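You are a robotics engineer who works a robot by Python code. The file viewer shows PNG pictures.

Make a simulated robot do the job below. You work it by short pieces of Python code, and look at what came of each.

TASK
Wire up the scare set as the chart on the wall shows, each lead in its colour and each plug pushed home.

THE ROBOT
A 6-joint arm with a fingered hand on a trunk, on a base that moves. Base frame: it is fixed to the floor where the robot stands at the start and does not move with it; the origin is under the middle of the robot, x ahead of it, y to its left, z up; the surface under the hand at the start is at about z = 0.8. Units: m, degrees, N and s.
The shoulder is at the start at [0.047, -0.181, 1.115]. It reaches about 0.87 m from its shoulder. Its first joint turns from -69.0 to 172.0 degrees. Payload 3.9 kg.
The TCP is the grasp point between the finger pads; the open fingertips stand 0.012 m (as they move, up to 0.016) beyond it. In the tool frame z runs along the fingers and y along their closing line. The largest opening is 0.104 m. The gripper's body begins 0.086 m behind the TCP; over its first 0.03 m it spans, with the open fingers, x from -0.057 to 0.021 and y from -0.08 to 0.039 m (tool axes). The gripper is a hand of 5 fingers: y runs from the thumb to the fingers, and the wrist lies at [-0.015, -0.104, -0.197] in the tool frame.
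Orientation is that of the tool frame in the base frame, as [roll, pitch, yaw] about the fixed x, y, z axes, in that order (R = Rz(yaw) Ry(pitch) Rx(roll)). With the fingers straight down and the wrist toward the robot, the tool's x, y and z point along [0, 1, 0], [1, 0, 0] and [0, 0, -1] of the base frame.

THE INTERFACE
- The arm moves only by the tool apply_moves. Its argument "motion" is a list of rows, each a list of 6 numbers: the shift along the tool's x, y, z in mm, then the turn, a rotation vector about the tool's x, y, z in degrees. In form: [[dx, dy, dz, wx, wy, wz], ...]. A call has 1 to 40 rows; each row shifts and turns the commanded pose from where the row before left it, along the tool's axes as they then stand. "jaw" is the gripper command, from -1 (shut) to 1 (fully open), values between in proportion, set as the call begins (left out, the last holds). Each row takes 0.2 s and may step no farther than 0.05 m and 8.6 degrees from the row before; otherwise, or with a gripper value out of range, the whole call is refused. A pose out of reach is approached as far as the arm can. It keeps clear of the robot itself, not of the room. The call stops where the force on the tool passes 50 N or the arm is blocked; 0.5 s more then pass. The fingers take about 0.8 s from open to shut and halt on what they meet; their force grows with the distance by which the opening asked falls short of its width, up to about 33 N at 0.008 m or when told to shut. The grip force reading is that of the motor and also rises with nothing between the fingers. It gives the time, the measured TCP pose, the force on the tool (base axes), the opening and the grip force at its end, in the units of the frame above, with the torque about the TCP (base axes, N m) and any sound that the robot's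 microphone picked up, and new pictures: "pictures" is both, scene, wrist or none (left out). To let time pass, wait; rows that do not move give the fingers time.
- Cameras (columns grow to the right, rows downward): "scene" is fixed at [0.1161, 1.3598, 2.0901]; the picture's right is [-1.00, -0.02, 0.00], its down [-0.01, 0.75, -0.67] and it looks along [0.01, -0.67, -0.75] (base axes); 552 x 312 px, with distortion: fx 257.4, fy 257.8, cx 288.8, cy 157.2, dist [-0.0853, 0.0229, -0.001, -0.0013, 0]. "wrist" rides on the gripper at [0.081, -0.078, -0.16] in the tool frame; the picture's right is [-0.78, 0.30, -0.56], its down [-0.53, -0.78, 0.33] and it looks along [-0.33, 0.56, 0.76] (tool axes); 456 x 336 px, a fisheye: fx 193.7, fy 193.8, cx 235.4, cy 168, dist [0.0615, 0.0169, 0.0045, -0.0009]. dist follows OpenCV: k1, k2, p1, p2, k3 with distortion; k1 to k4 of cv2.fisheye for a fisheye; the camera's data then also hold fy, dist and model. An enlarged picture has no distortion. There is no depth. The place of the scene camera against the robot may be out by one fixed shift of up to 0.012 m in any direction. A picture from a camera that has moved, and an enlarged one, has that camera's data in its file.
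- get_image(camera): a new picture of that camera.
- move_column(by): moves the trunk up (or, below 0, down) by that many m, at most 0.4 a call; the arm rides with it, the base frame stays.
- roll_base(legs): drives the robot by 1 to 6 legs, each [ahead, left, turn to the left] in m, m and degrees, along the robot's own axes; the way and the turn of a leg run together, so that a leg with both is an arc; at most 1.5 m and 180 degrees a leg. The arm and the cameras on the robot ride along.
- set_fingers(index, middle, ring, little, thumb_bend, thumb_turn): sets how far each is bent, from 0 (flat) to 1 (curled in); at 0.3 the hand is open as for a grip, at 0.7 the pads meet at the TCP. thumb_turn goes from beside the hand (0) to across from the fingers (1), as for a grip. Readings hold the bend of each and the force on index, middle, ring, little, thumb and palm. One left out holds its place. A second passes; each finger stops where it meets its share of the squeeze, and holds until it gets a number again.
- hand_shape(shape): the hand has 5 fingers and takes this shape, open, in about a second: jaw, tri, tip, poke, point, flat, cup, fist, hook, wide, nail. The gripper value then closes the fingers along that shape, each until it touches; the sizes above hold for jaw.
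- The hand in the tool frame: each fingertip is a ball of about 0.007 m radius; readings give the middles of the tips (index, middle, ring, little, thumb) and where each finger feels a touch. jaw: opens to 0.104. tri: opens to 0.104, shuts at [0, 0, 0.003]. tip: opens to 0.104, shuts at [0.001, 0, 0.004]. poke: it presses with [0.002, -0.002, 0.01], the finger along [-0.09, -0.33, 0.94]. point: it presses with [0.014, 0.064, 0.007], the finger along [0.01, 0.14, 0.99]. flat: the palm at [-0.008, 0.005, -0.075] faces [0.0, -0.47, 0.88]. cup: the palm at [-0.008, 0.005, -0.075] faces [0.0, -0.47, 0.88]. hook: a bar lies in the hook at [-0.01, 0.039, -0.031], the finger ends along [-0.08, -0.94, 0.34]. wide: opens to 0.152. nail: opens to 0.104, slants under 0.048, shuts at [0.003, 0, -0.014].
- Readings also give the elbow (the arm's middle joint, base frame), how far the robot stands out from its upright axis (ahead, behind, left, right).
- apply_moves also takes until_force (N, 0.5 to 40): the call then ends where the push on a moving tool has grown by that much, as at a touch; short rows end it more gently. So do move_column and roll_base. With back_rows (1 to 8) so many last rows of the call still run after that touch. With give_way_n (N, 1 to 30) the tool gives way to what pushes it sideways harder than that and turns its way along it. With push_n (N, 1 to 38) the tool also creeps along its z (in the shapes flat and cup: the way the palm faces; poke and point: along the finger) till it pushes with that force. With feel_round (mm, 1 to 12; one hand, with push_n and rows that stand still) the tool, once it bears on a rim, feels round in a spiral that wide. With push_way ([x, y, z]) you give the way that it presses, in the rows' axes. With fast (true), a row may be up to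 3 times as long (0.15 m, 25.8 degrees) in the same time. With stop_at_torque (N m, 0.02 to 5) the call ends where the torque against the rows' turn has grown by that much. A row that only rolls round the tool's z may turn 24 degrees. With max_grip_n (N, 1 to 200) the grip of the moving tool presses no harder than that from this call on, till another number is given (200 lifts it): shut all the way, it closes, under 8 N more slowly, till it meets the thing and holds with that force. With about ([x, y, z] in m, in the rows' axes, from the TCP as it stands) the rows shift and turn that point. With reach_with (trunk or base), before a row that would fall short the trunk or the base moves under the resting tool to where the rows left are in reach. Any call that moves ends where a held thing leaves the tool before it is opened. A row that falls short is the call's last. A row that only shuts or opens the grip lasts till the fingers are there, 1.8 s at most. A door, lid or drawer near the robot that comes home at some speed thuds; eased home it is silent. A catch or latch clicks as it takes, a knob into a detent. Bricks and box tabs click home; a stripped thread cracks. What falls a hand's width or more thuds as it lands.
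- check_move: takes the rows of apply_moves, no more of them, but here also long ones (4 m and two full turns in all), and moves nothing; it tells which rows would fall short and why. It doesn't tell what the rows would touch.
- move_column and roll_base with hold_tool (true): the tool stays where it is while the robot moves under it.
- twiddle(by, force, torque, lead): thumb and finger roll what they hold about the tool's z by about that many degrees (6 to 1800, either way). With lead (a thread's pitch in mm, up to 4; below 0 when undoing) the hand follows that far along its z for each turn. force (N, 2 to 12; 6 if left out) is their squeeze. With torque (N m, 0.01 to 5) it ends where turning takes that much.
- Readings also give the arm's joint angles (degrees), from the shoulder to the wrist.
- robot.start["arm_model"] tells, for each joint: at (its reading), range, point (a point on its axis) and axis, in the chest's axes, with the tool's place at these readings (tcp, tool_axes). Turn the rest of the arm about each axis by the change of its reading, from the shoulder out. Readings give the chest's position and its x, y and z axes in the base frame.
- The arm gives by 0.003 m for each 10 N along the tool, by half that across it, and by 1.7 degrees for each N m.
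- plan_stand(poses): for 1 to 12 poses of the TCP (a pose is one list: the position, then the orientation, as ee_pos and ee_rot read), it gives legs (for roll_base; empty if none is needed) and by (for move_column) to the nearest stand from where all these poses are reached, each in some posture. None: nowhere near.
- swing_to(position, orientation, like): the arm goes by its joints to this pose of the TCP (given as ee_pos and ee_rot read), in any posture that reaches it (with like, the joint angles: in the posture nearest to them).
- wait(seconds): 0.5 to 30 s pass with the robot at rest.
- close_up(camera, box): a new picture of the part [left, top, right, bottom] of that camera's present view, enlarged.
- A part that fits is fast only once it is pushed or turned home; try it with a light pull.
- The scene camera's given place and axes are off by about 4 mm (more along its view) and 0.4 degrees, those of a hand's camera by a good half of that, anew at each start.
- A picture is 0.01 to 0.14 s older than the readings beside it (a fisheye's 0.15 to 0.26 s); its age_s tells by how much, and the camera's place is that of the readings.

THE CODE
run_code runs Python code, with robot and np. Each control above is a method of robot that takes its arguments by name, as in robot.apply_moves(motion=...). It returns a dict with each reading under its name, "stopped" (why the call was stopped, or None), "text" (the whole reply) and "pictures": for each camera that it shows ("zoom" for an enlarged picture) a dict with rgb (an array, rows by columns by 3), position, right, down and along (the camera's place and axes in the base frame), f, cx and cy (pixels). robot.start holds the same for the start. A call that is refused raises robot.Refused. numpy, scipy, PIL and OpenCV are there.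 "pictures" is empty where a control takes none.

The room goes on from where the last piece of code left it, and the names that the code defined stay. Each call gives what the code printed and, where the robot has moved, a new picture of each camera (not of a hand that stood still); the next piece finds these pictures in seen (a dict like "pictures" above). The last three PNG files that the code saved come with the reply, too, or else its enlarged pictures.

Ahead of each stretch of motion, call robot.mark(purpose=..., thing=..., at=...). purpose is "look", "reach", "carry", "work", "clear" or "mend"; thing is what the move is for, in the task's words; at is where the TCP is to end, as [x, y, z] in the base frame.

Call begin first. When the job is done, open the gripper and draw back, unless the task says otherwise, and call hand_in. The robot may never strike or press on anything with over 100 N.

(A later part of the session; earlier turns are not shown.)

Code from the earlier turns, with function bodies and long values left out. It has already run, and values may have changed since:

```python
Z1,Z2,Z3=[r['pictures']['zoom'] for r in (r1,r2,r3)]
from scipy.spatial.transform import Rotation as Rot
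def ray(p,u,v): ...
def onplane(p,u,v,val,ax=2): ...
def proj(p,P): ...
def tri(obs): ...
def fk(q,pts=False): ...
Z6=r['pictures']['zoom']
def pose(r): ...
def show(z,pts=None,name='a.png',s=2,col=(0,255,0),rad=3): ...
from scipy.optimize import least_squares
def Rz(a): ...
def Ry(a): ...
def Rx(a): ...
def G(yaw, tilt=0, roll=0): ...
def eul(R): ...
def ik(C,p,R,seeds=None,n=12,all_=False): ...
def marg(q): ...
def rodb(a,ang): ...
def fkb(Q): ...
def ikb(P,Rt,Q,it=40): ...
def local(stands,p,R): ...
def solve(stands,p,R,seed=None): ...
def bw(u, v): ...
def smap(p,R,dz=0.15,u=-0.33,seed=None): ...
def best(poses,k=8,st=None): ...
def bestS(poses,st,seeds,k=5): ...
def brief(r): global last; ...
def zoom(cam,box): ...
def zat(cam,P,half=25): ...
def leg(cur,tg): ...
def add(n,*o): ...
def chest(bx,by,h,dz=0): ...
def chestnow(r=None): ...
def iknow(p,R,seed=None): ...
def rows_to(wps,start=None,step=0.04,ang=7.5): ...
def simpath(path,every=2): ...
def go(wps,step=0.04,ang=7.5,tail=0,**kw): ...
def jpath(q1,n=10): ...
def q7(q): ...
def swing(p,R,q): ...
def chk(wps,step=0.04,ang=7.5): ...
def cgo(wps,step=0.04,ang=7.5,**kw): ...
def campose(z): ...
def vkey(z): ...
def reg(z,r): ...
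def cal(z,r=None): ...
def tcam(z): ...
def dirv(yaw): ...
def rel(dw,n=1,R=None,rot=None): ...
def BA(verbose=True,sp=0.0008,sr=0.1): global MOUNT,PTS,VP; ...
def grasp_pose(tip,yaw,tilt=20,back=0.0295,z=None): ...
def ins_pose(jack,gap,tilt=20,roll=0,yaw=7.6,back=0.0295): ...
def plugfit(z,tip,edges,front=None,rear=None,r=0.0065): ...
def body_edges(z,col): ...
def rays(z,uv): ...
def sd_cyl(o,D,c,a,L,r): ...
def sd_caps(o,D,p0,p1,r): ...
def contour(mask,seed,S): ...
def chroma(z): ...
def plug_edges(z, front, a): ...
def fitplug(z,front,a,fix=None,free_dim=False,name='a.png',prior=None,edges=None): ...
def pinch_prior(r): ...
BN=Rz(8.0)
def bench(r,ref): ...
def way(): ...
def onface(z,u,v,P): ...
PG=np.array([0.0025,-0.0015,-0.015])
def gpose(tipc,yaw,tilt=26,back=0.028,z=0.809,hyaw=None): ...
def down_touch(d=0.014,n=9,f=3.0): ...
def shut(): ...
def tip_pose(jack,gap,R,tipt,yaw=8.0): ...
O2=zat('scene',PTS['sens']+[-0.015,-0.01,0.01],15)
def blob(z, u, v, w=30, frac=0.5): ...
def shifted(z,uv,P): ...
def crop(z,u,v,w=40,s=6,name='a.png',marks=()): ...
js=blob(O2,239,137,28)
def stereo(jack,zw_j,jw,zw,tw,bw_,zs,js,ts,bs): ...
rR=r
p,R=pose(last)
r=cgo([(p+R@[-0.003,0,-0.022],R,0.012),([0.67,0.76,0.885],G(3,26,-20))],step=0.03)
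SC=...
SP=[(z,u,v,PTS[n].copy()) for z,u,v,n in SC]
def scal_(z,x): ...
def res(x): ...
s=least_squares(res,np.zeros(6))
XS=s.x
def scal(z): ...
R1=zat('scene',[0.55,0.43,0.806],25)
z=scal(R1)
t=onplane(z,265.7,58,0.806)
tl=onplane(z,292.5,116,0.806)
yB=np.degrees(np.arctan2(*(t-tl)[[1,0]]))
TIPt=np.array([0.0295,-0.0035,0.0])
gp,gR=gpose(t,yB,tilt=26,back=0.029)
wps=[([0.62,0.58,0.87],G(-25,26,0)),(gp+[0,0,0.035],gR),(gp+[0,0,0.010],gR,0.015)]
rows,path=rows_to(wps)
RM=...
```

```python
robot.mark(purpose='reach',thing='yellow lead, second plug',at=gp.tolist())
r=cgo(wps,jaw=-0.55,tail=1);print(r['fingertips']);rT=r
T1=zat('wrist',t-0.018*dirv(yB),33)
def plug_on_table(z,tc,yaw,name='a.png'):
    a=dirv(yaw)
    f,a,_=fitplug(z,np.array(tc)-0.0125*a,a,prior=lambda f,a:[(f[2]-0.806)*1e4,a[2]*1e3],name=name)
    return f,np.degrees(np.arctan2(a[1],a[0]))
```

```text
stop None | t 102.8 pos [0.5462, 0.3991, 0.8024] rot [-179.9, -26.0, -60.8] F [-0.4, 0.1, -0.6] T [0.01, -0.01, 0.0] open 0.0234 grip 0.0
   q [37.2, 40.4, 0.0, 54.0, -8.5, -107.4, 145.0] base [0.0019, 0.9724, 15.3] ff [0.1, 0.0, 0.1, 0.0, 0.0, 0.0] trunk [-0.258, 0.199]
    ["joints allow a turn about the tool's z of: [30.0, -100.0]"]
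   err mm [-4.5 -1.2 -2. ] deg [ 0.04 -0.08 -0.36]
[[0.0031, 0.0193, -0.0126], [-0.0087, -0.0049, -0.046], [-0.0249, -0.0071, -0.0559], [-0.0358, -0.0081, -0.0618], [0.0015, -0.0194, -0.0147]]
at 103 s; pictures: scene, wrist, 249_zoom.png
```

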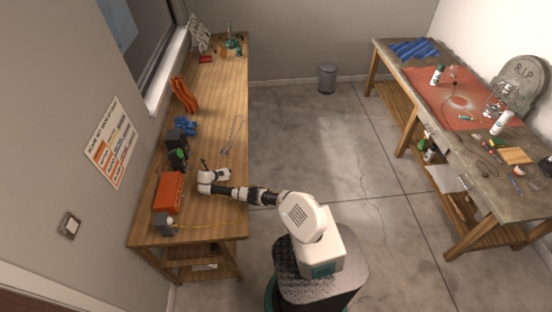

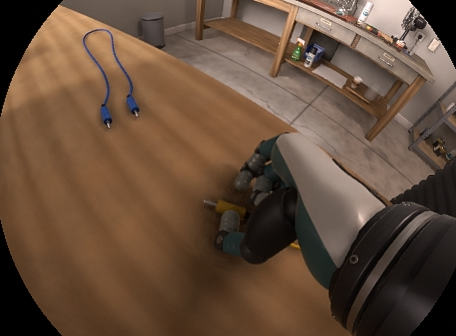

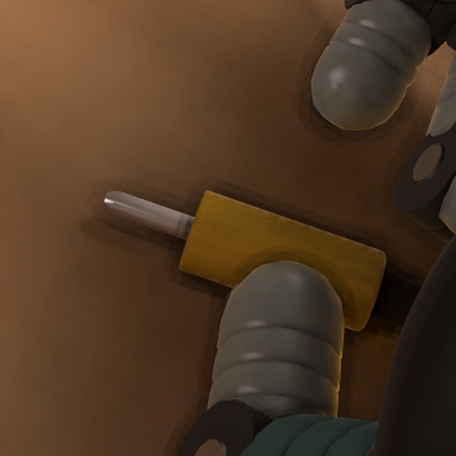

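```python
def grasp_corr(z,tip_uv,rear_uv,back=0.030):
    W=cal(z);c,M=MOUNT[:2];Rw=np.array([W['right'],W['down'],W['along']]).T@M.T;pw=W['position']-Rw@c
    t=onplane(W,*tip_uv,0.806);b=onplane(W,*rear_uv,0.806);yaw=np.degrees(np.arctan2(*(t-b)[[1,0]]))
    d=t-back*dirv(yaw)-(pw+Rw@PG)
    print('tip',t,'len',np.linalg.norm(t-b).round(4),'yaw',yaw.round(1),'hand yaw',np.degrees(np.arctan2(-Rw[0,1],Rw[1,1])+np.pi).round(1),'corr',(d*1000).round(1));return d
d=grasp_corr(T1,(103,198),(368,289))
rows=rel([d[0],d[1],0.0],1)
r=brief(robot.apply_moves(motion=rows))
r=down_touch()
T2=zat('wrist',t-0.018*dirv(yB),33)
```

```text
tip [0.5653 0.3811 0.806 ] len 0.0405 yaw -59.6 hand yaw 299.3 corr [  5.    2.8 -10.4]
stop None | t 103.5 pos [0.5521, 0.4018, 0.8026] rot [-179.9, -25.9, -60.8] F [0.8, 0.2, 0.6] T [0.01, 0.0, 0.01] open 0.0234 grip 0.0
   q [39.0, 39.5, 0.0, 52.0, -9.9, -106.7, 144.7] base [0.0019, 0.9724, 15.4] ff [0.0, 0.0, 0.1, 0.0, 0.1, 0.0] trunk [-0.258, 0.199]
    ["joints allow a turn about the tool's z of: [30.0, -100.0]"]
stop stopped in row 9: the force on the tool changed by as much as was asked; the commanded pose now lies on the row's line, as far along as the tool got | t 105.8 pos [0.5526, 0.4036, 0.7942] rot [-179.9, -25.9, -60.7] F [0.6, -0.6, 1.6] T [0.01, 0.08, 0.05] open 0.0234 grip 0.0
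   q [39.2, 38.9, 0.0, 50.5, -10.3, -105.4, 145.2] base [0.0019, 0.9724, 15.4] ff [1.1, 0.0, 0.1, 0.0, 0.5, 0.1] trunk [-0.258, 0.199]
    ['touch: [[-0.0037, 0.0227, -0.0075], -, -, -, [-0.0024, -0.0222, -0.0078]]', "joints allow a turn about the tool's z of: [30.0, -110.0]"]
[[0.002, 0.0194, -0.0144], [-0.0087, -0.0049, -0.046], [-0.0249, -0.0071, -0.0559], [-0.0358, -0.0081, -0.0618], [0.0032, -0.0191, -0.0152]]
at 106 s; pictures: scene, wrist, 254_zoom.png
```

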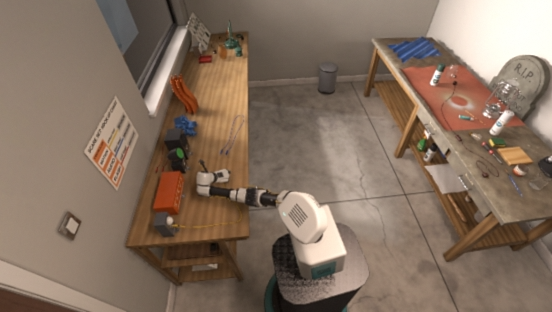

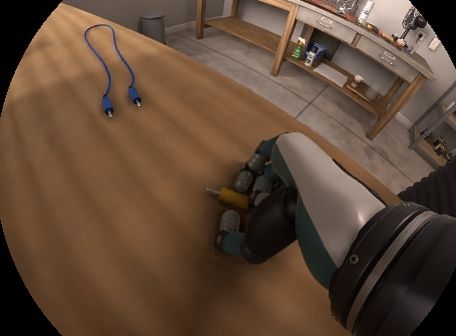

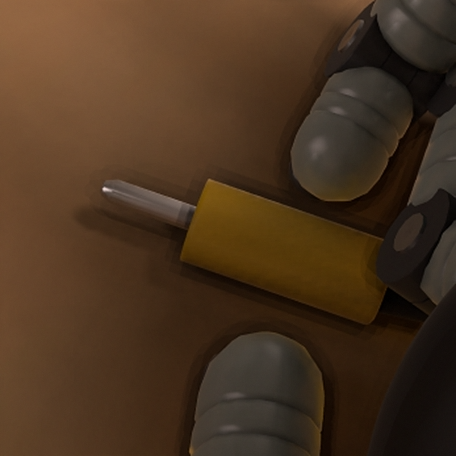

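```python
r=shut()
assert r['opening']>0.004
p,R=pose(last)
RM=G(7.7,26,35);pM=tip_pose(PTS['MOTION'],0.02,RM,TIPt,7.7)
wps=[(p+[0,0,0.016],R,0.008),([0.62,0.50,0.845],G(-28,26,15)),(pM-0.015*dirv(7.7),RM),(pM,RM)]
robot.mark(purpose='carry',thing='yellow lead, second plug',at=pM.tolist())
r=cgo(wps,step=0.025,ang=6,jaw=-1,max_grip_n=15,tail=1);print(r['fingertips']);rU=r
def views(jack,gap=0.02,yaw=7.7):
    w=zat('wrist',jack-(gap*0.5+0.006)*dirv(yaw),24+gap*450)
    sc=robot.get_image(camera='scene')['pictures']['scene'];u,v=proj(scal(sc),jack-0.012*dirv(yaw))
    s=zoom('scene',[u-14,v-8,u+14,v+8]);return w,s
U1,U2=views(PTS['MOTION'])
```

```text
stop None | t 107.5 pos [0.5527, 0.4033, 0.7933] rot [179.9, -26.0, -60.7] F [-0.2, 0.1, 3.2] T [0.05, 0.01, 0.0] open 0.0079 grip 5.0
   q [39.4, 38.8, 0.0, 49.9, -10.6, -105.1, 145.3] base [0.0019, 0.9724, 15.3] ff [6.7, 0.0, 0.0, 0.1, 4.3, 0.1] trunk [-0.258, 0.199]
    ['mean force: [-0.58, -0.31, 3.22]', 'touch: [[0.0023, 0.0068, -0.0126], -, -, -, [0.0021, -0.0076, -0.014]]', "joints allow a turn about the tool's z of: [30.0, -110.0]"]
[[0.004, 0.0087, -0.0139], [-0.0087, -0.0045, -0.0537], [-0.0249, -0.0072, -0.0614], [-0.0365, -0.0075, -0.0667], [0.0033, -0.013, -0.0161]]
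stop None | t 111.4 pos [0.7162, 0.5992, 0.8383] rot [-142.0, -21.3, -8.0] F [-0.1, -0.4, -0.3] T [-0.01, 0.02, 0.0] open 0.0057 grip 6.5
   q [45.0, 38.2, 0.0, 65.6, 28.7, -87.3, 97.2] base [0.0019, 0.9724, 15.4] ff [5.5, 0.0, 0.1, 0.1, 5.4, 0.0] trunk [-0.258, 0.199]
    ['touch: [[0.0032, 0.0037, -0.0126], -, -, -, [0.0028, -0.0076, -0.0134]]', "joints allow a turn about the tool's z of: [30.0, -80.0]"]
   err mm [-0.  -2.7  0.3] deg [ 0.04 -0.26 -0.04]
[[0.004, 0.0089, -0.0121], [-0.008, -0.0023, -0.058], [-0.0253, -0.0046, -0.065], [-0.0362, -0.0052, -0.0703], [0.0025, -0.013, -0.0145]]
at 111 s; pictures: scene, wrist, 260_zoom.png, 262_zoom.png
```

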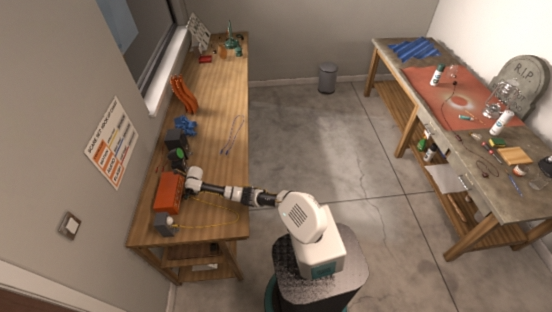

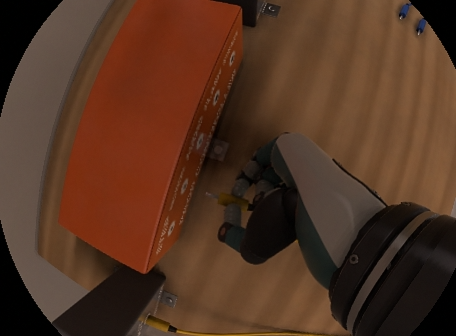

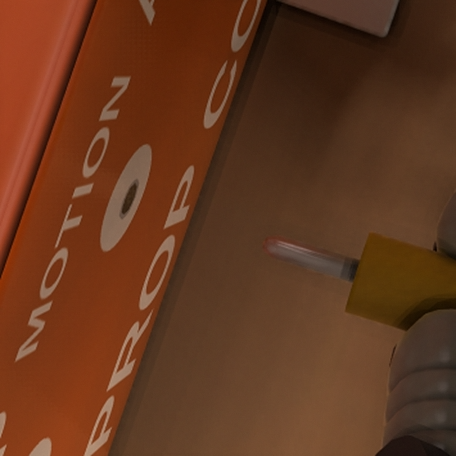

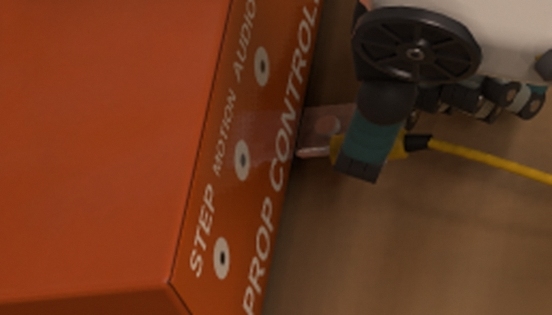

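```python
jw=blob(U1,127,198,60);js=blob(U2,242,160,28);print(jw,js)
crop(U1,320,265,100,5,'a.png');crop(U2,335,155,110,5,'b.png',[js])
```

```text
[125.4952 197.6295] [241.5106 159.4638]
a.png origin 220 205 scale 5
b.png origin 225 89 scale 5
at 111 s; pictures: a.png, b.png
```

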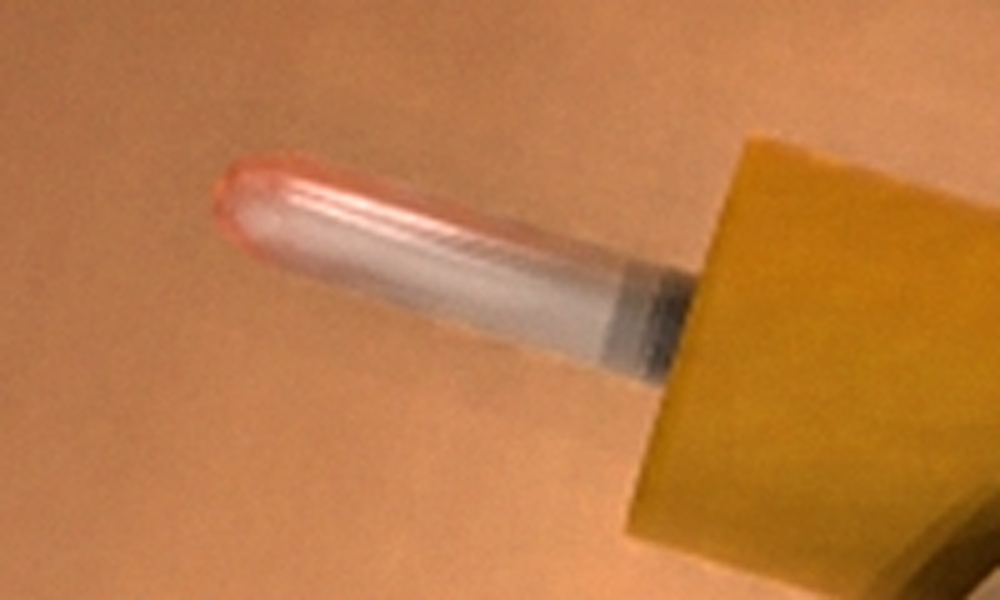

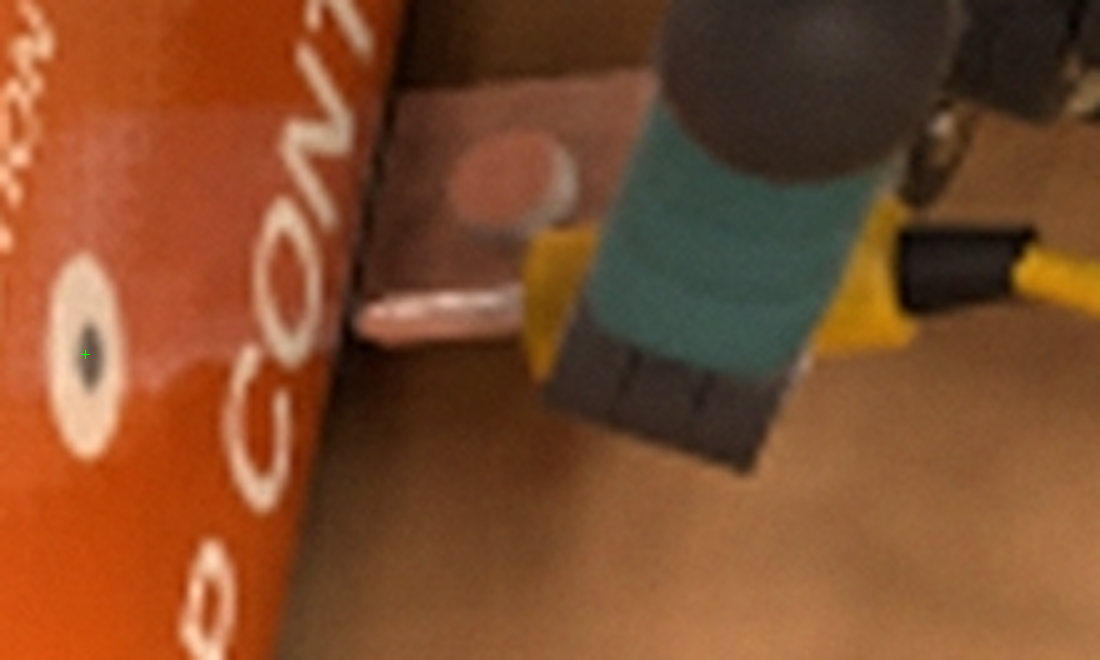

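```python
def cp(o,s,u,v): return (o[0]+u/s-0.5,o[1]+v/s-0.5)
reg(U1,rU);add('MOTION',(U1,*jw));BA(['MOTION','AUDIO','FLASH','spot','spk'])
BN=Rz(7.7)
Jk,T,a=stereo(PTS['MOTION'],U1,jw,U1,cp((220,205),5,213,195),cp((220,205),5,686,333),scal(U2),js,cp((225,89),5,356,324),cp((225,89),5,900,272))
d=BN.T@(Jk-T);d[0]-=0.0035
robot.mark(purpose='carry',thing='yellow lead, second plug',at=(np.array(last['ee_pos'])+BN@d).tolist())
r=brief(robot.apply_moves(motion=rel(BN@d,3)+[[0]*6]));rV=r
def near(jack,yaw=7.7):
    w,s=views(jack,0.003,yaw)
    u,v=proj(cal(w),jack);crop(w,u+45,v+12,100,5,'a.png');u,v=proj(scal(s),jack);crop(s,u+25,v,50,10,'b.png');return w,s
V1,V2=near(PTS['MOTION'])
```

```text
mount [-2.1   1.37  0.07 -0.19  0.16 -0.15] +- [0.56 0.57 0.7  0.08 0.06 0.07] rms 0.77 worst [('spottab', 4, 2.1), ('yAtip', 1, 2.0), ('spottab', 5, 2.0)]
spk [0.8139 0.2171 0.851 ] [0.7 0.8 1. ]
spot [0.7969 0.3458 0.8513] [0.6 0.7 1. ]
MOTION [0.763  0.6035 0.8504] [0.5 0.5 0.8]
AUDIO [0.7689 0.5589 0.8505] [0.6 0.6 0.9]
FLASH [0.7748 0.5144 0.8506] [0.5 0.6 0.9]
jack-tip (bench, mm) [20.87  0.53 -0.01] res [0.0001, 0.0001] axis yaw,pitch 10.6 3.9
tip in tool [ 0.0287 -0.0037  0.0011] axis in tool [ 0.9055 -0.0782  0.4171]
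stop None | t 112.6 pos [0.7327, 0.6037, 0.8366] rot [-142.0, -21.3, -8.1] F [-0.2, -0.2, 0.7] T [0.03, -0.03, -0.02] open 0.006 grip 6.7
   q [50.2, 35.6, 0.0, 58.2, 25.0, -85.1, 94.4] base [0.0019, 0.9724, 15.4] ff [5.4, 0.0, 0.0, 0.0, 5.2, 0.0] trunk [-0.258, 0.199]
    ['touch: [[0.0029, 0.0041, -0.0118], -, -, -, [0.0029, -0.0076, -0.0127]]', "joints allow a turn about the tool's z of: [20.0, -110.0]"]
a.png origin 91 159 scale 5
b.png origin 217 130 scale 10
at 113 s; pictures: scene, wrist, a.png, b.png
```

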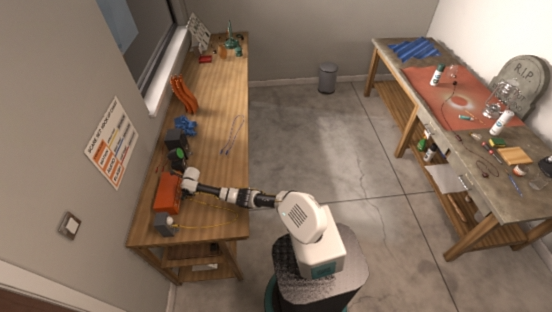

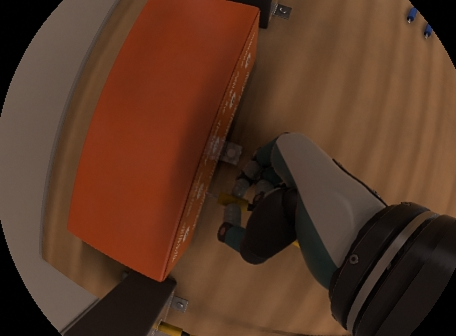

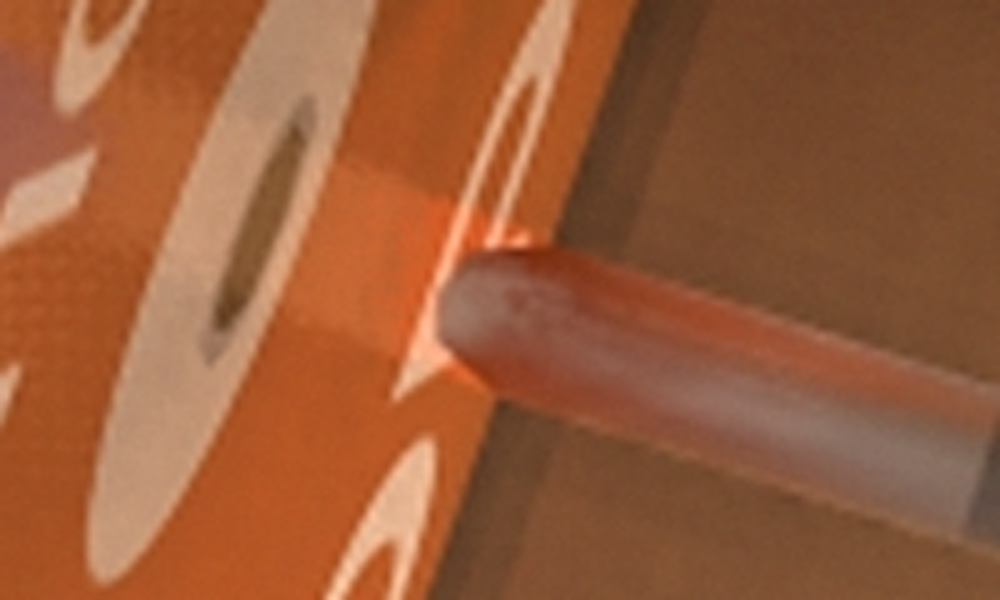

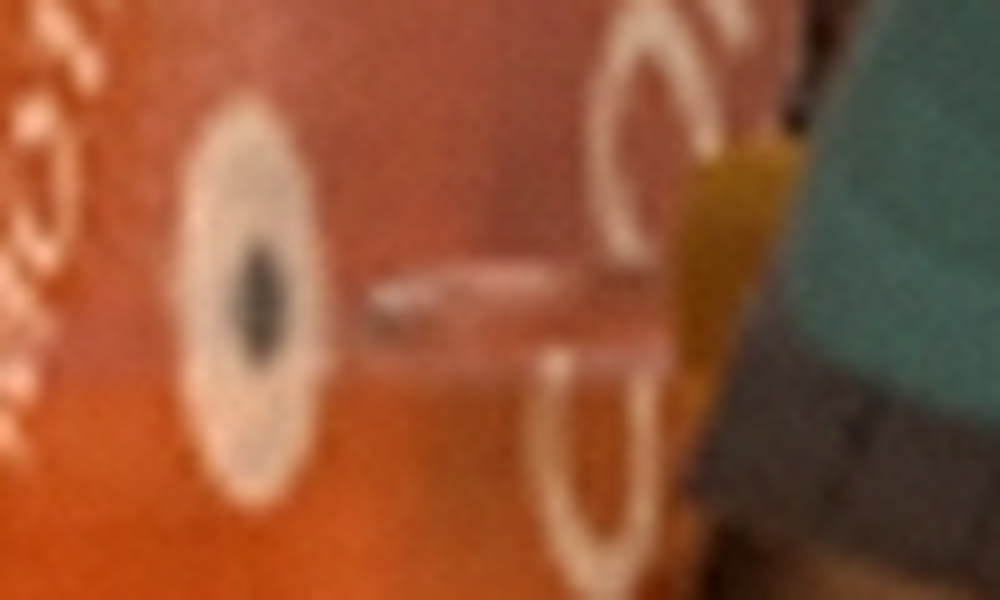

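```python
def align(a,dw,tipt,yaw=7.7,n=2):
    R=pose(last)[1];ax=np.cross(a,dirv(yaw));w=np.degrees(R.T@ax);s=R.T@np.array(dw)*1000
    return brief(robot.apply_moves(motion=[[*map(float,s/n),*map(float,w/n)]]*n+[[0]*6],about=[*map(float,tipt)]))
r=align(a,BN@[0,-0.0002,0.0011],[0.0287,-0.0037,0.0011]);rV=r
V1,V2=near(PTS['MOTION'])
```

```text
stop None | t 113.4 pos [0.7317, 0.6053, 0.8377] rot [-143.1, -17.5, -10.6] F [0.9, -0.4, -0.7] T [0.01, -0.01, 0.01] open 0.006 grip 7.0
   q [54.4, 33.7, 0.0, 53.6, 20.4, -88.4, 95.6] base [0.0019, 0.9724, 15.3] ff [5.4, 0.0, 0.0, 0.1, 5.2, 0.0] trunk [-0.258, 0.199]
    ['touch: [[0.0036, 0.0038, -0.012], -, -, -, [0.0032, -0.008, -0.0133]]', "joints allow a turn about the tool's z of: [10.0, -120.0]"]
a.png origin 89 170 scale 5
b.png origin 217 130 scale 10
at 113 s; pictures: scene, wrist, a.png, b.png
```

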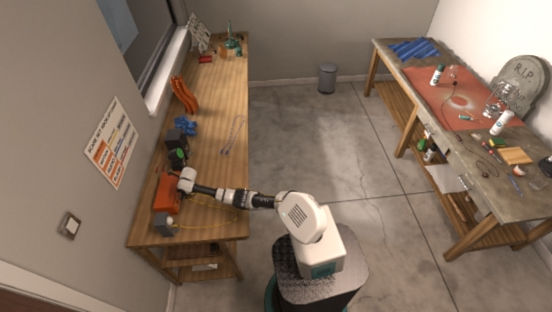

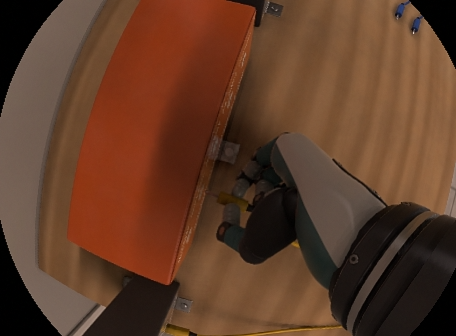

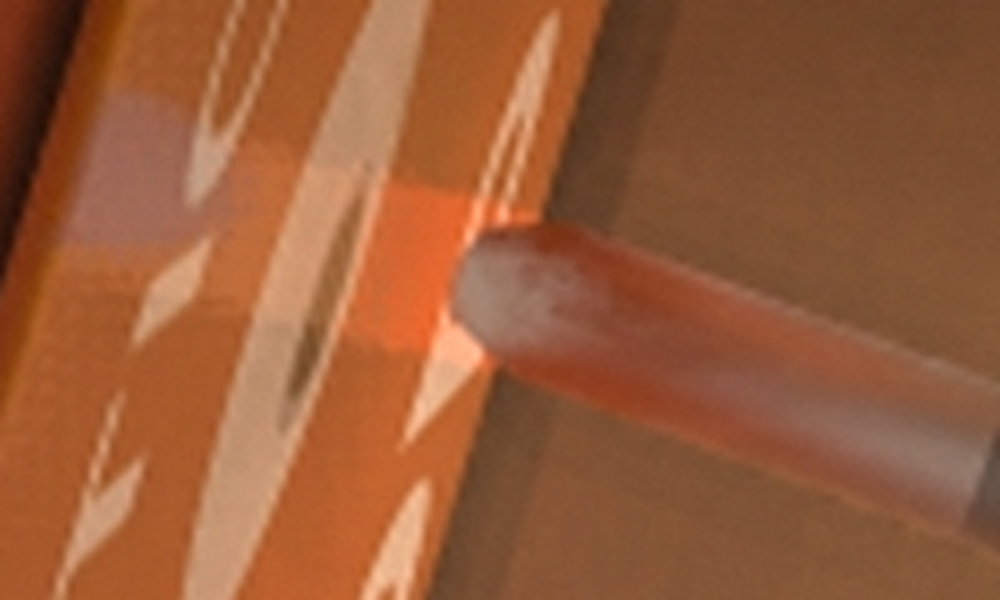

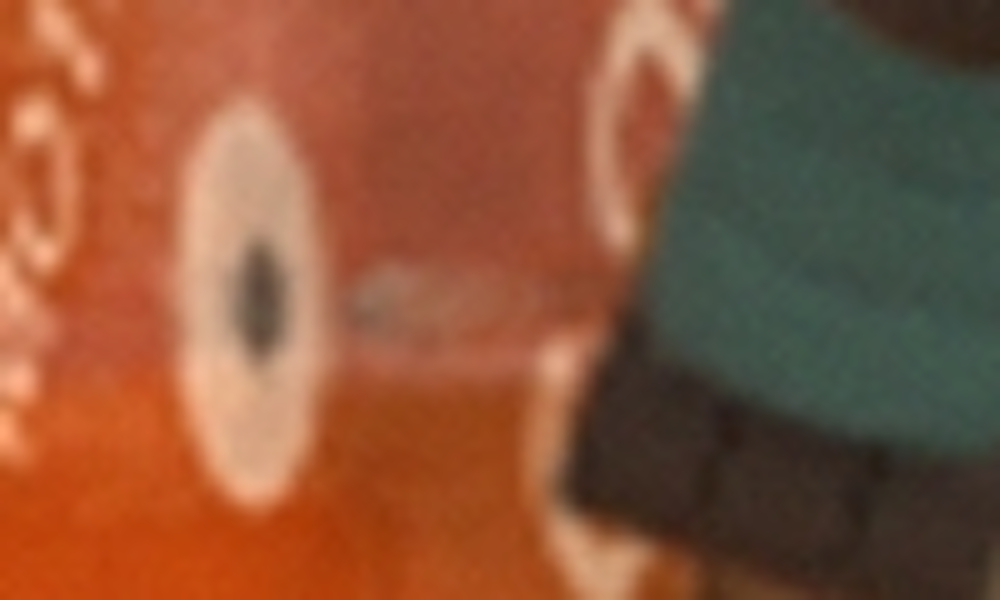

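```python
def off(jack,w,ow,hw,tw,bw_,s,os_,hs,ts,bs):
    # hole centres (black disc) and tip/base in the crops
    return stereo(jack,w,cp(ow,5,*hw),w,cp(ow,5,*tw),cp(ow,5,*bw_),scal(s),cp(os_,10,*hs),cp(os_,10,*ts),cp(os_,10,*bs))
Jk,T,a=off(PTS['MOTION'],V1,(89,170),(327,295),(452,275),(985,460),V2,(217,130),(260,303),(345,305),(600,290))
V3=zat('scene',PTS['MOTION']+[0.01,-0.012,0],14)
sc=robot.get_image(camera='scene')['pictures']['scene'];u,v=proj(scal(sc),PTS['MOTION']-0.012*dirv(7.7))
ims=[zoom('scene',[u-14,v-8,u+14,v+8]) for i in range(6)]
avg=dict(ims[0]);avg['rgb']=np.mean([i['rgb'].astype(float) for i in ims],0)
u,v=proj(scal(avg),PTS['MOTION']);crop(avg,u+25,v,50,10,'b.png')
```

```text
jack-tip (bench, mm) [2.38 0.85 1.98] res [0.0002, 0.0002] axis yaw,pitch 4.9 -0.7
tip in tool [ 0.0299 -0.0028 -0.0006] axis in tool [ 0.9158 -0.0329  0.4004]
b.png origin 217 130 scale 10
at 113 s; pictures: b.png
```

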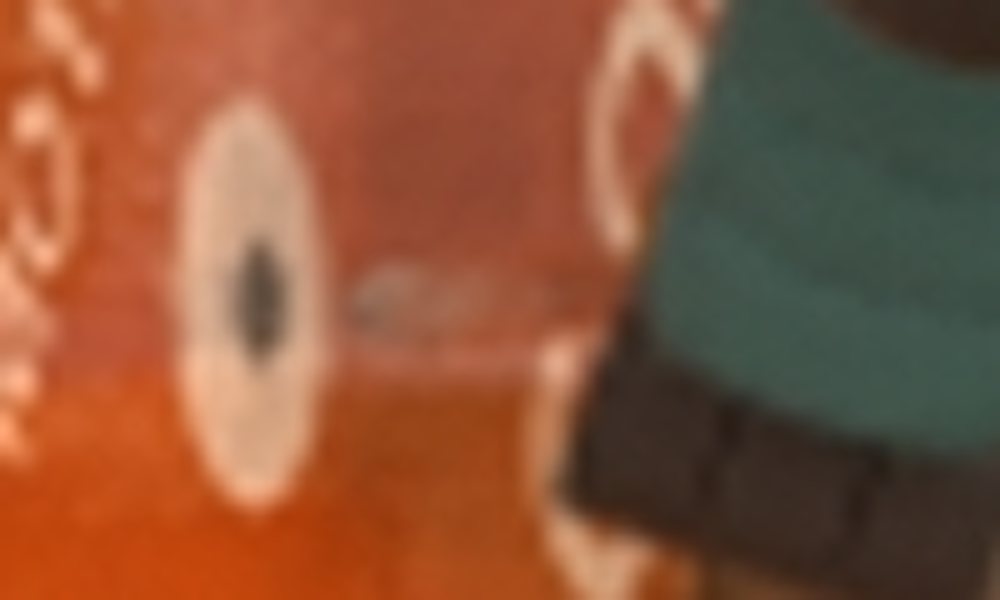

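```python
r=brief(robot.apply_moves(motion=rel(BN@[0.0,0.00085,0.0018],1)+[[0]*6]));rV=r
V1,V2=near(PTS['MOTION'])
```

```text
stop None | t 113.9 pos [0.7318, 0.6077, 0.8408] rot [-143.2, -17.5, -10.6] F [0.5, 0.7, 0.1] T [0.01, 0.0, 0.01] open 0.006 grip 6.5
   q [54.3, 33.7, 0.0, 54.2, 20.4, -88.9, 95.8] base [0.0019, 0.9724, 15.4] ff [5.5, 0.0, 0.0, 0.1, 5.2, 0.0] trunk [-0.258, 0.199]
    ['touch: [[0.0027, 0.0037, -0.0118], -, -, -, [0.0025, -0.0074, -0.0129]]', "joints allow a turn about the tool's z of: [20.0, -120.0]"]
a.png origin 93 168 scale 5
b.png origin 217 130 scale 10
at 114 s; pictures: scene, wrist, a.png, b.png
```

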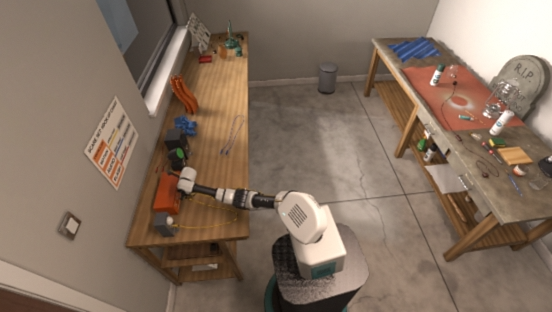

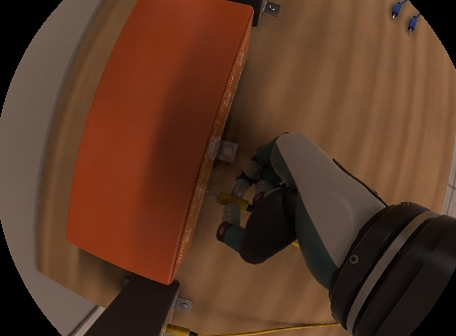

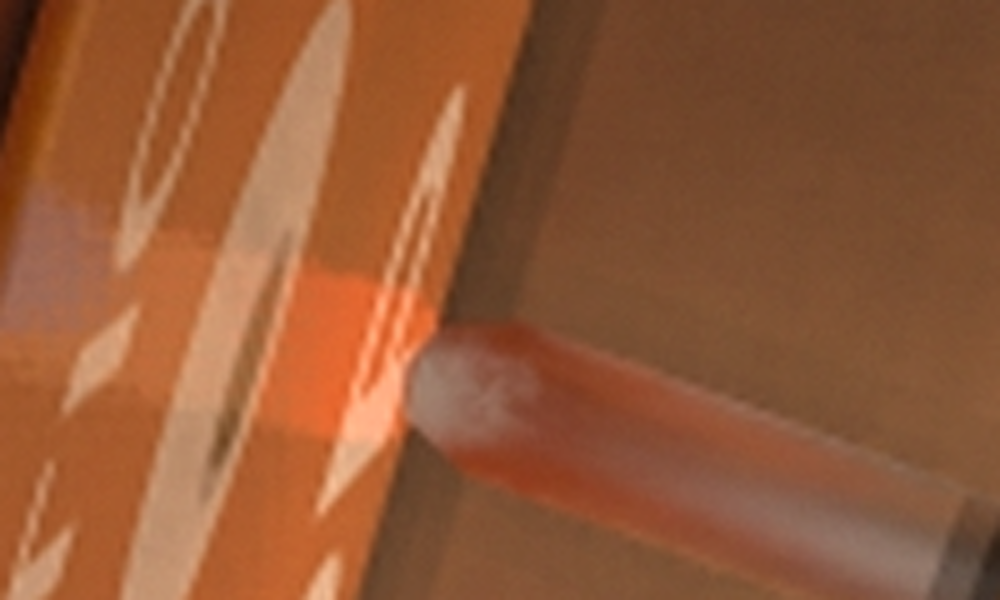

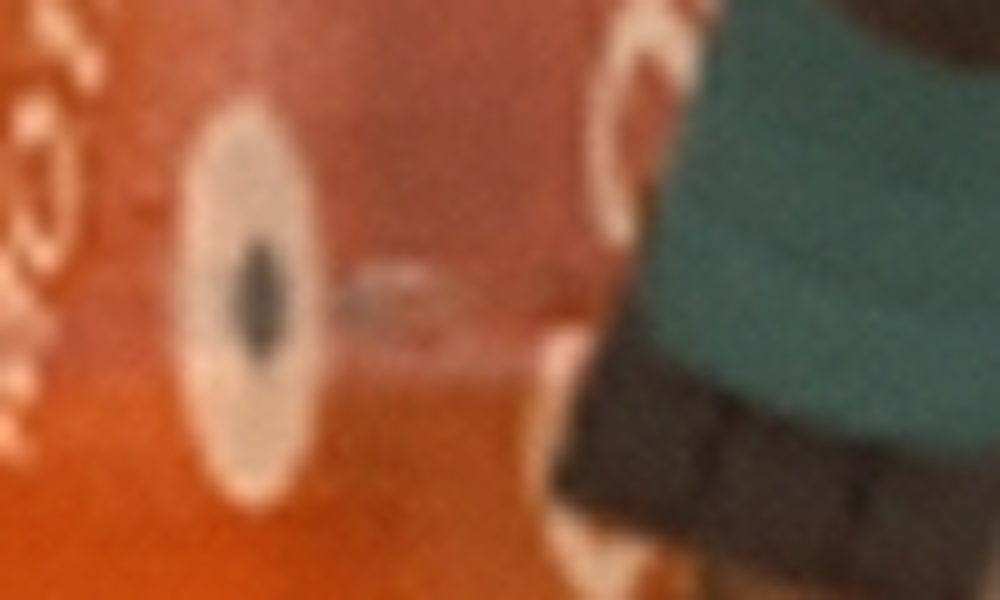

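```python
robot.mark(purpose='work',thing='yellow plug into MOTION jack',at=(np.array(last['ee_pos'])+BN@[0.017,0,0]).tolist())
r=brief(robot.apply_moves(motion=rel(BN@[0.0005,0.0005,0.001],1)+rel(BN@[0.014,0,0],9),until_force=5,max_grip_n=200));print(bench(r,rV),r['fingertips'])
V4=zat('wrist',PTS['MOTION']-0.014*dirv(7.7),32)
```

```text
stop stopped in row 8: the force on the tool changed by as much as was asked; the commanded pose now lies on the row's line, as far along as the tool got | t 115.9 pos [0.7365, 0.6074, 0.8422] rot [-143.3, -17.6, -10.6] F [-5.7, -0.3, -0.3] T [0.01, -0.07, -0.03] open 0.0041 grip 29.9
   q [56.3, 33.0, 0.0, 51.2, 19.2, -87.9, 94.9] base [0.0018, 0.9724, 15.4] ff [27.5, 0.0, 0.1, 0.0, 27.2, 0.0] trunk [-0.258, 0.199]
    ['touch: [[0.0022, 0.0037, -0.0123], -, -, -, [0.0044, -0.007, -0.012]]', "joints allow a turn about the tool's z of: [10.0, -110.0]"]
(array([ 4.6, -0.9,  1.4]), array([-5.7,  0.5, -0.3])) [[0.0038, 0.0076, -0.0141], [-0.008, -0.0023, -0.058], [-0.0253, -0.0046, -0.065], [-0.0373, -0.0044, -0.0698], [0.0044, -0.0119, -0.016]]
at 116 s; pictures: scene, wrist, 293_zoom.png
```

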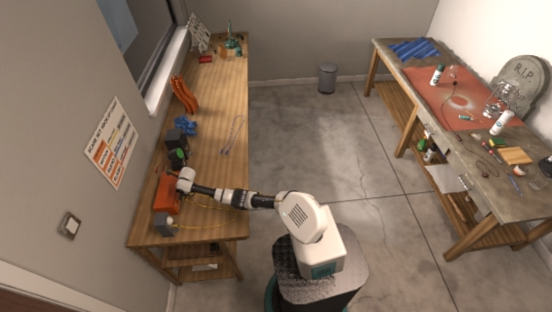

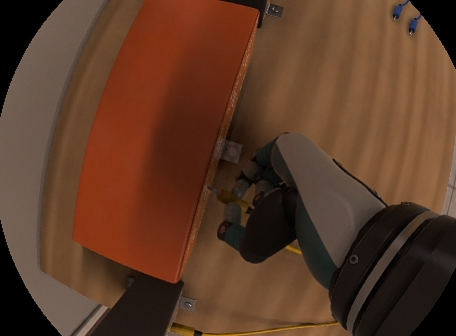

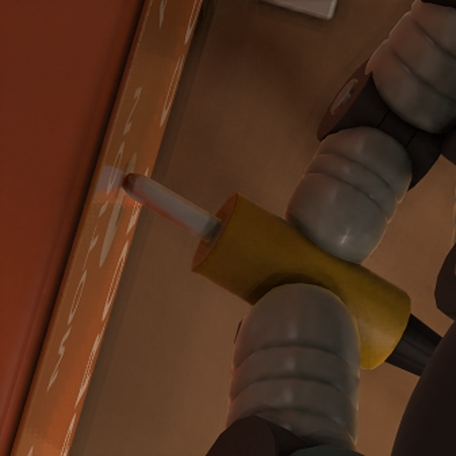

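```python
robot.mark(purpose='mend',thing='yellow lead, second plug',at=(np.array(last['ee_pos'])+BN@[-0.018,0,0]).tolist())
r=brief(robot.apply_moves(motion=rel(BN@[-0.022,0,0],3)+[[0]*6]));print(bench(r,rV),r['fingertips']);rW=r
W1,W2=views(PTS['MOTION']);W3=zat('wrist',np.array(r['ee_pos'])+0.008*dirv(7.7)+[0,0,0.012],30)
```

```text
stop None | t 117.3 pos [0.7152, 0.6043, 0.8421] rot [-143.3, -17.3, -10.3] F [-0.4, -0.2, 0.4] T [-0.02, -0.04, 0.02] open 0.0036 grip 15.0
   q [49.1, 35.9, 0.0, 62.3, 23.8, -92.0, 98.5] base [0.0019, 0.9724, 15.4] ff [14.5, 0.0, 0.0, 0.0, 14.3, 0.0] trunk [-0.258, 0.199]
    ['touch: [[0.0059, 0.0045, -0.0106], -, -, -, [0.0052, -0.007, -0.0118]]', "joints allow a turn about the tool's z of: [20.0, -120.0]"]
(array([-16.9,  -1.1,   1.3]), array([-0.4, -0.1,  0.4])) [[0.0062, 0.0084, -0.0115], [-0.008, -0.0013, -0.0592], [-0.0251, -0.0045, -0.066], [-0.0367, -0.0049, -0.071], [0.0041, -0.0121, -0.0149]]
at 117 s; pictures: scene, wrist, 297_zoom.png, 299_zoom.png, 301_zoom.png
```

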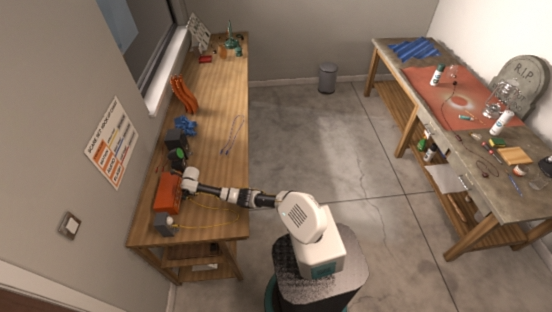

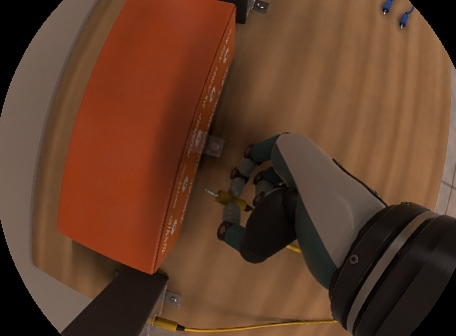

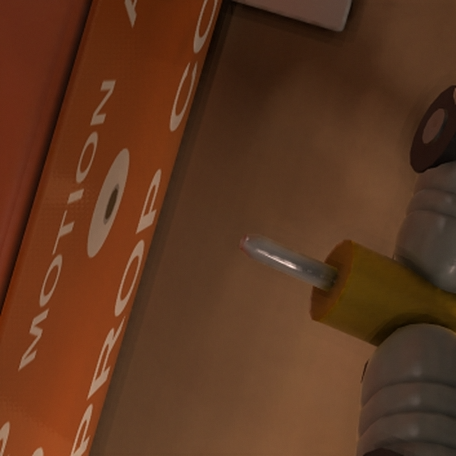

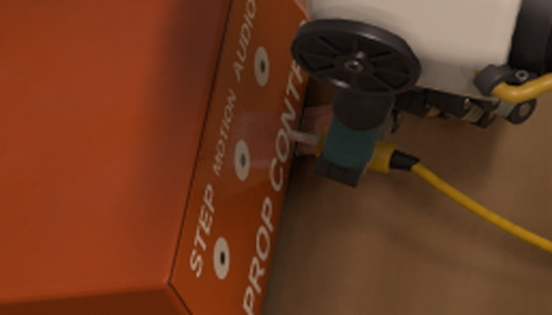

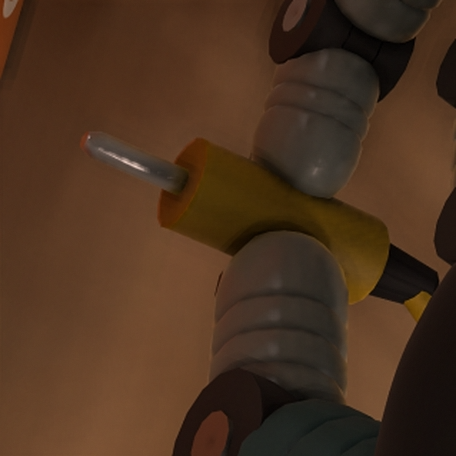

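```python
c=PTS['MOTION']-0.062*dirv(7.7);c[2]=0.809;gR=G(7.7,26);gp=c-gR@PG
robot.mark(purpose='mend',thing='yellow lead, second plug',at=gp.tolist())
r=cgo([(gp+[0,0,0.016],gR)],step=0.02,ang=7)
r=brief(robot.apply_moves(motion=rel([0,0,-0.022],11),until_force=6,max_grip_n=5));print(r['fingertips'])
X1=zat('wrist',c+0.008*dirv(7.7),30)
```

```text
stop None | t 119.0 pos [0.705, 0.5951, 0.8114] rot [179.8, -25.9, 7.9] F [0.1, 0.2, -0.2] T [0.02, 0.0, -0.01] open 0.0041 grip 14.8
   q [35.7, 25.9, 0.0, 71.9, -14.8, -79.4, 97.4] base [0.0019, 0.9724, 15.4] ff [14.8, 0.0, 0.0, 0.0, 14.7, 0.1] trunk [-0.258, 0.199]
    ['touch: [[0.0067, 0.0043, -0.0112], -, -, -, [0.0057, -0.0071, -0.0122]]', "joints allow a turn about the tool's z of: [70.0, -160.0]"]
   err mm [-1.   0.9  1. ] deg [-0.19  0.07  0.11]
stop stopped in row 11: the force on the tool changed by as much as was asked; the commanded pose now lies on the row's line, as far along as the tool got | t 122.0 pos [0.7066, 0.5944, 0.7956] rot [180.0, -26.1, 7.9] F [-0.3, 1.4, 2.5] T [-0.06, 0.03, -0.02] open 0.0048 grip 4.7
   q [35.3, 25.6, 0.0, 69.4, -15.2, -76.6, 98.5] base [0.0019, 0.9724, 15.3] ff [4.1, 0.0, 0.0, 0.0, 5.5, 0.1] trunk [-0.258, 0.199]
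    ['touch: [[0.0041, 0.0037, -0.011], -, -, -, [0.0025, -0.0071, -0.0122]]', "joints allow a turn about the tool's z of: [60.0, -160.0]"]
[[0.0044, 0.0083, -0.0128], [-0.0083, -0.0034, -0.055], [-0.0249, -0.0066, -0.0632], [-0.0374, -0.0072, -0.068], [0.0038, -0.0131, -0.0153]]
at 122 s; pictures: scene, wrist, 307_zoom.png
```

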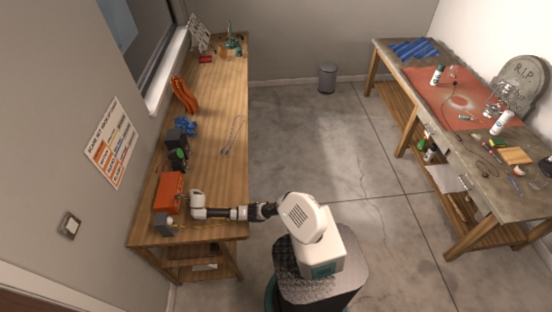

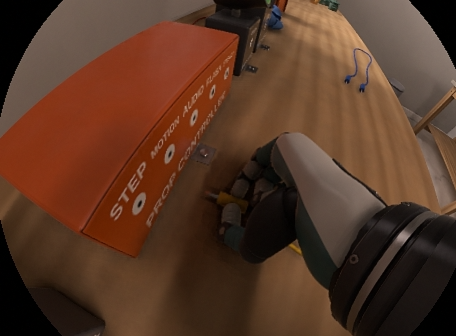

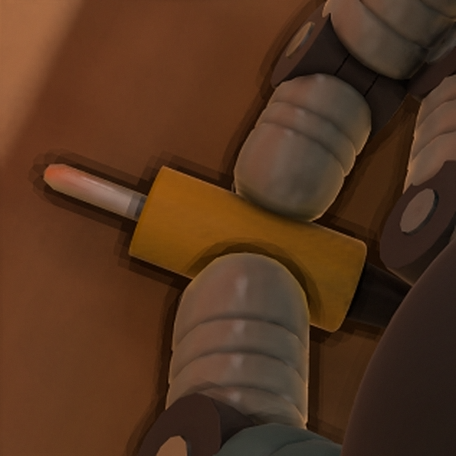

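```python
rX=last
X2=zat('wrist',PTS['MOTION']+[0,0.02,0],42);X3=zat('wrist',PTS['FLASH']+[-0.005,0.02,-0.012],45)
reg(X2,rX)
for n,z in (('STEP',X2),('MOTION',X2),('AUDIO',X3),('FLASH',X3),('STEADY',X3)):
    u,v=proj(cal(z),PTS[n]);c_=blob(z,u,v,48 if z is X2 else 36);print(n,(u,v),c_)
    if np.hypot(*(c_-[u,v]))<14: add(n,(z,*c_))
BA(['STEP','MOTION','AUDIO','FLASH'])
dn=(pose(last)[1].T@np.array([0,0,-1.])).tolist()
r=brief(robot.apply_moves(motion=[[0]*6]*3,jaw=-1,max_grip_n=20,push_n=5,push_way=dn));print(r['fingertips'])
p,R=pose(last)
RM=G(7.7,26,35);pM=tip_pose(PTS['MOTION'],0.015,RM,TIPt,7.7)
robot.mark(purpose='carry',thing='yellow lead, second plug',at=pM.tolist())
r=cgo([(p+[0,0,0.016],R,0.008),(pM-0.012*dirv(7.7),RM),(pM,RM)],step=0.02,ang=6,tail=1);print(r['fingertips']);rU=r
U1,U2=views(PTS['MOTION'],0.015)
```

```text
STEP (np.float64(149.12721604093514), np.float64(382.31000187308894)) [141.6536 382.6918]
MOTION (np.float64(313.3792691957814), np.float64(139.2140663694223)) [307.1506 139.6783]
AUDIO (np.float64(175.25203745999548), np.float64(274.1297640375932)) [171.174  273.2209]
FLASH (np.float64(258.67884968429996), np.float64(151.03833794990203)) [255.3422 149.1771]
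STEADY (np.float64(323.51578557349944), np.float64(54.86492844955819)) [320.3594  53.0945]
mount [-2.2   1.42  0.19 -0.19  0.17 -0.15] +- [0.54 0.55 0.69 0.08 0.06 0.07] rms 0.75 worst [('spottab', 4, 2.1), ('yAtip', 1, 2.0), ('spottab', 5, 2.0)]
STEP [0.757  0.6485 0.8505] [0.5 0.5 0.8]
MOTION [0.763  0.6036 0.8504] [0.5 0.5 0.8]
AUDIO [0.769  0.559  0.8505] [0.5 0.6 0.9]
FLASH [0.7748 0.5145 0.8506] [0.5 0.6 0.9]
stop None | t 122.9 pos [0.7053, 0.5926, 0.7956] rot [180.0, -26.1, 7.9] F [0.0, 0.6, 3.0] T [0.02, 0.0, 0.07] open 0.0049 grip 19.5
   q [35.0, 25.7, 0.0, 69.7, -15.1, -76.6, 98.6] base [0.0019, 0.9724, 15.3] ff [18.3, 0.0, 0.1, 0.0, 18.5, 0.1] trunk [-0.258, 0.199]
    ['mean force: [0.63, -0.11, 3.41]', 'touch: [[0.004, 0.005, -0.0099], -, -, -, [0.0039, -0.0063, -0.0111]]', "joints allow a turn about the tool's z of: [60.0, -160.0]"]
[[0.0044, 0.0083, -0.0128], [-0.0075, -0.0018, -0.0586], [-0.0254, -0.005, -0.065], [-0.0368, -0.0051, -0.0696], [0.003, -0.0121, -0.0155]]
stop None | t 125.4 pos [0.722, 0.6039, 0.8362] rot [-141.9, -21.0, -8.3] F [0.8, -0.9, -0.5] T [0.01, -0.01, 0.02] open 0.0043 grip 9.6
   q [47.1, 36.9, 0.0, 62.6, 26.9, -86.6, 96.3] base [0.0019, 0.9724, 15.3] ff [7.9, 0.0, 0.1, 0.0, 7.9, 0.1] trunk [-0.258, 0.199]
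    ['touch: [[0.0052, 0.0039, -0.0101], -, -, -, [0.0043, -0.0073, -0.0112]]', "joints allow a turn about the tool's z of: [20.0, -110.0]"]
   err mm [ 0.7  1.4 -1.6] deg [ 0.17  0.02 -0.31]
[[0.0054, 0.0077, -0.0122], [-0.0077, -0.0014, -0.059], [-0.0253, -0.0043, -0.0662], [-0.0369, -0.0051, -0.0709], [0.0039, -0.0119, -0.0153]]
at 125 s; pictures: scene, wrist, 312_zoom.png, 317_zoom.png, 319_zoom.png
```

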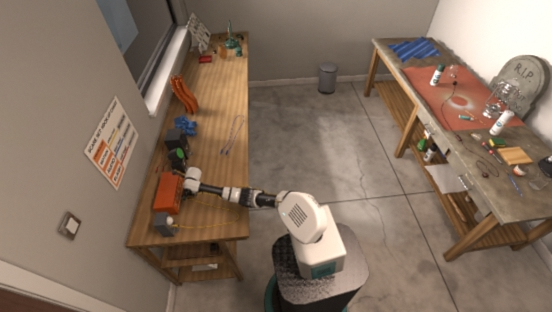

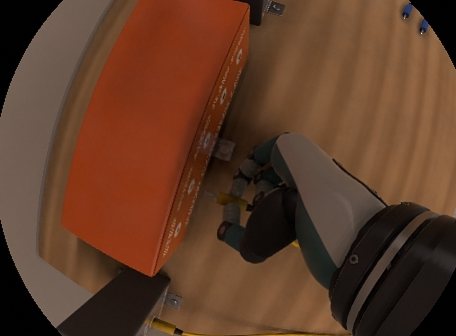

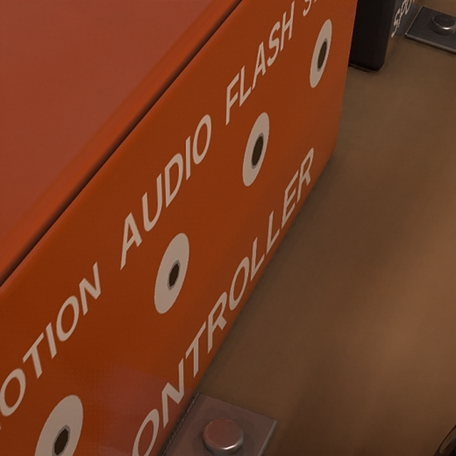

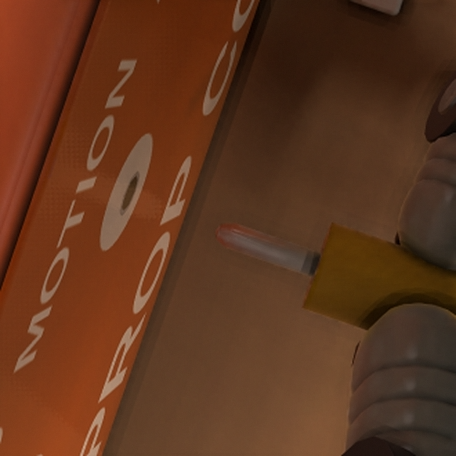

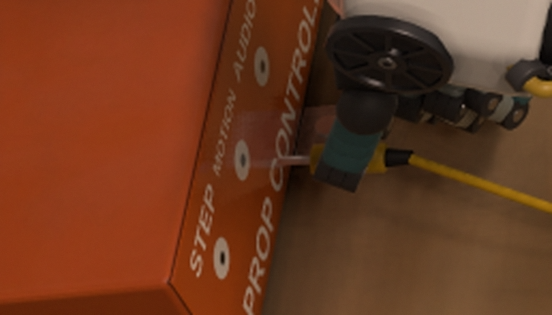

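```python
def savg(jack,n=8,yaw=7.7):
    sc=robot.get_image(camera='scene')['pictures']['scene'];u,v=proj(scal(sc),jack-0.012*dirv(yaw))
    ims=[zoom('scene',[u-14,v-8,u+14,v+8]) for i in range(n)]
    a=dict(ims[0]);a['rgb']=np.mean([i['rgb'].astype(float) for i in ims],0);return a
U2=savg(PTS['MOTION'])
jw=blob(U1,128,192,65);js=blob(U2,242,160,28);print(jw,js)
crop(U1,275,255,100,5,'a.png');crop(U2,325,158,100,6,'b.png',[js])
```

```text
[125.7579 191.946 ] [241.5207 159.4387]
a.png origin 175 195 scale 5
b.png origin 225 98 scale 6
at 125 s; pictures: a.png, b.png
```

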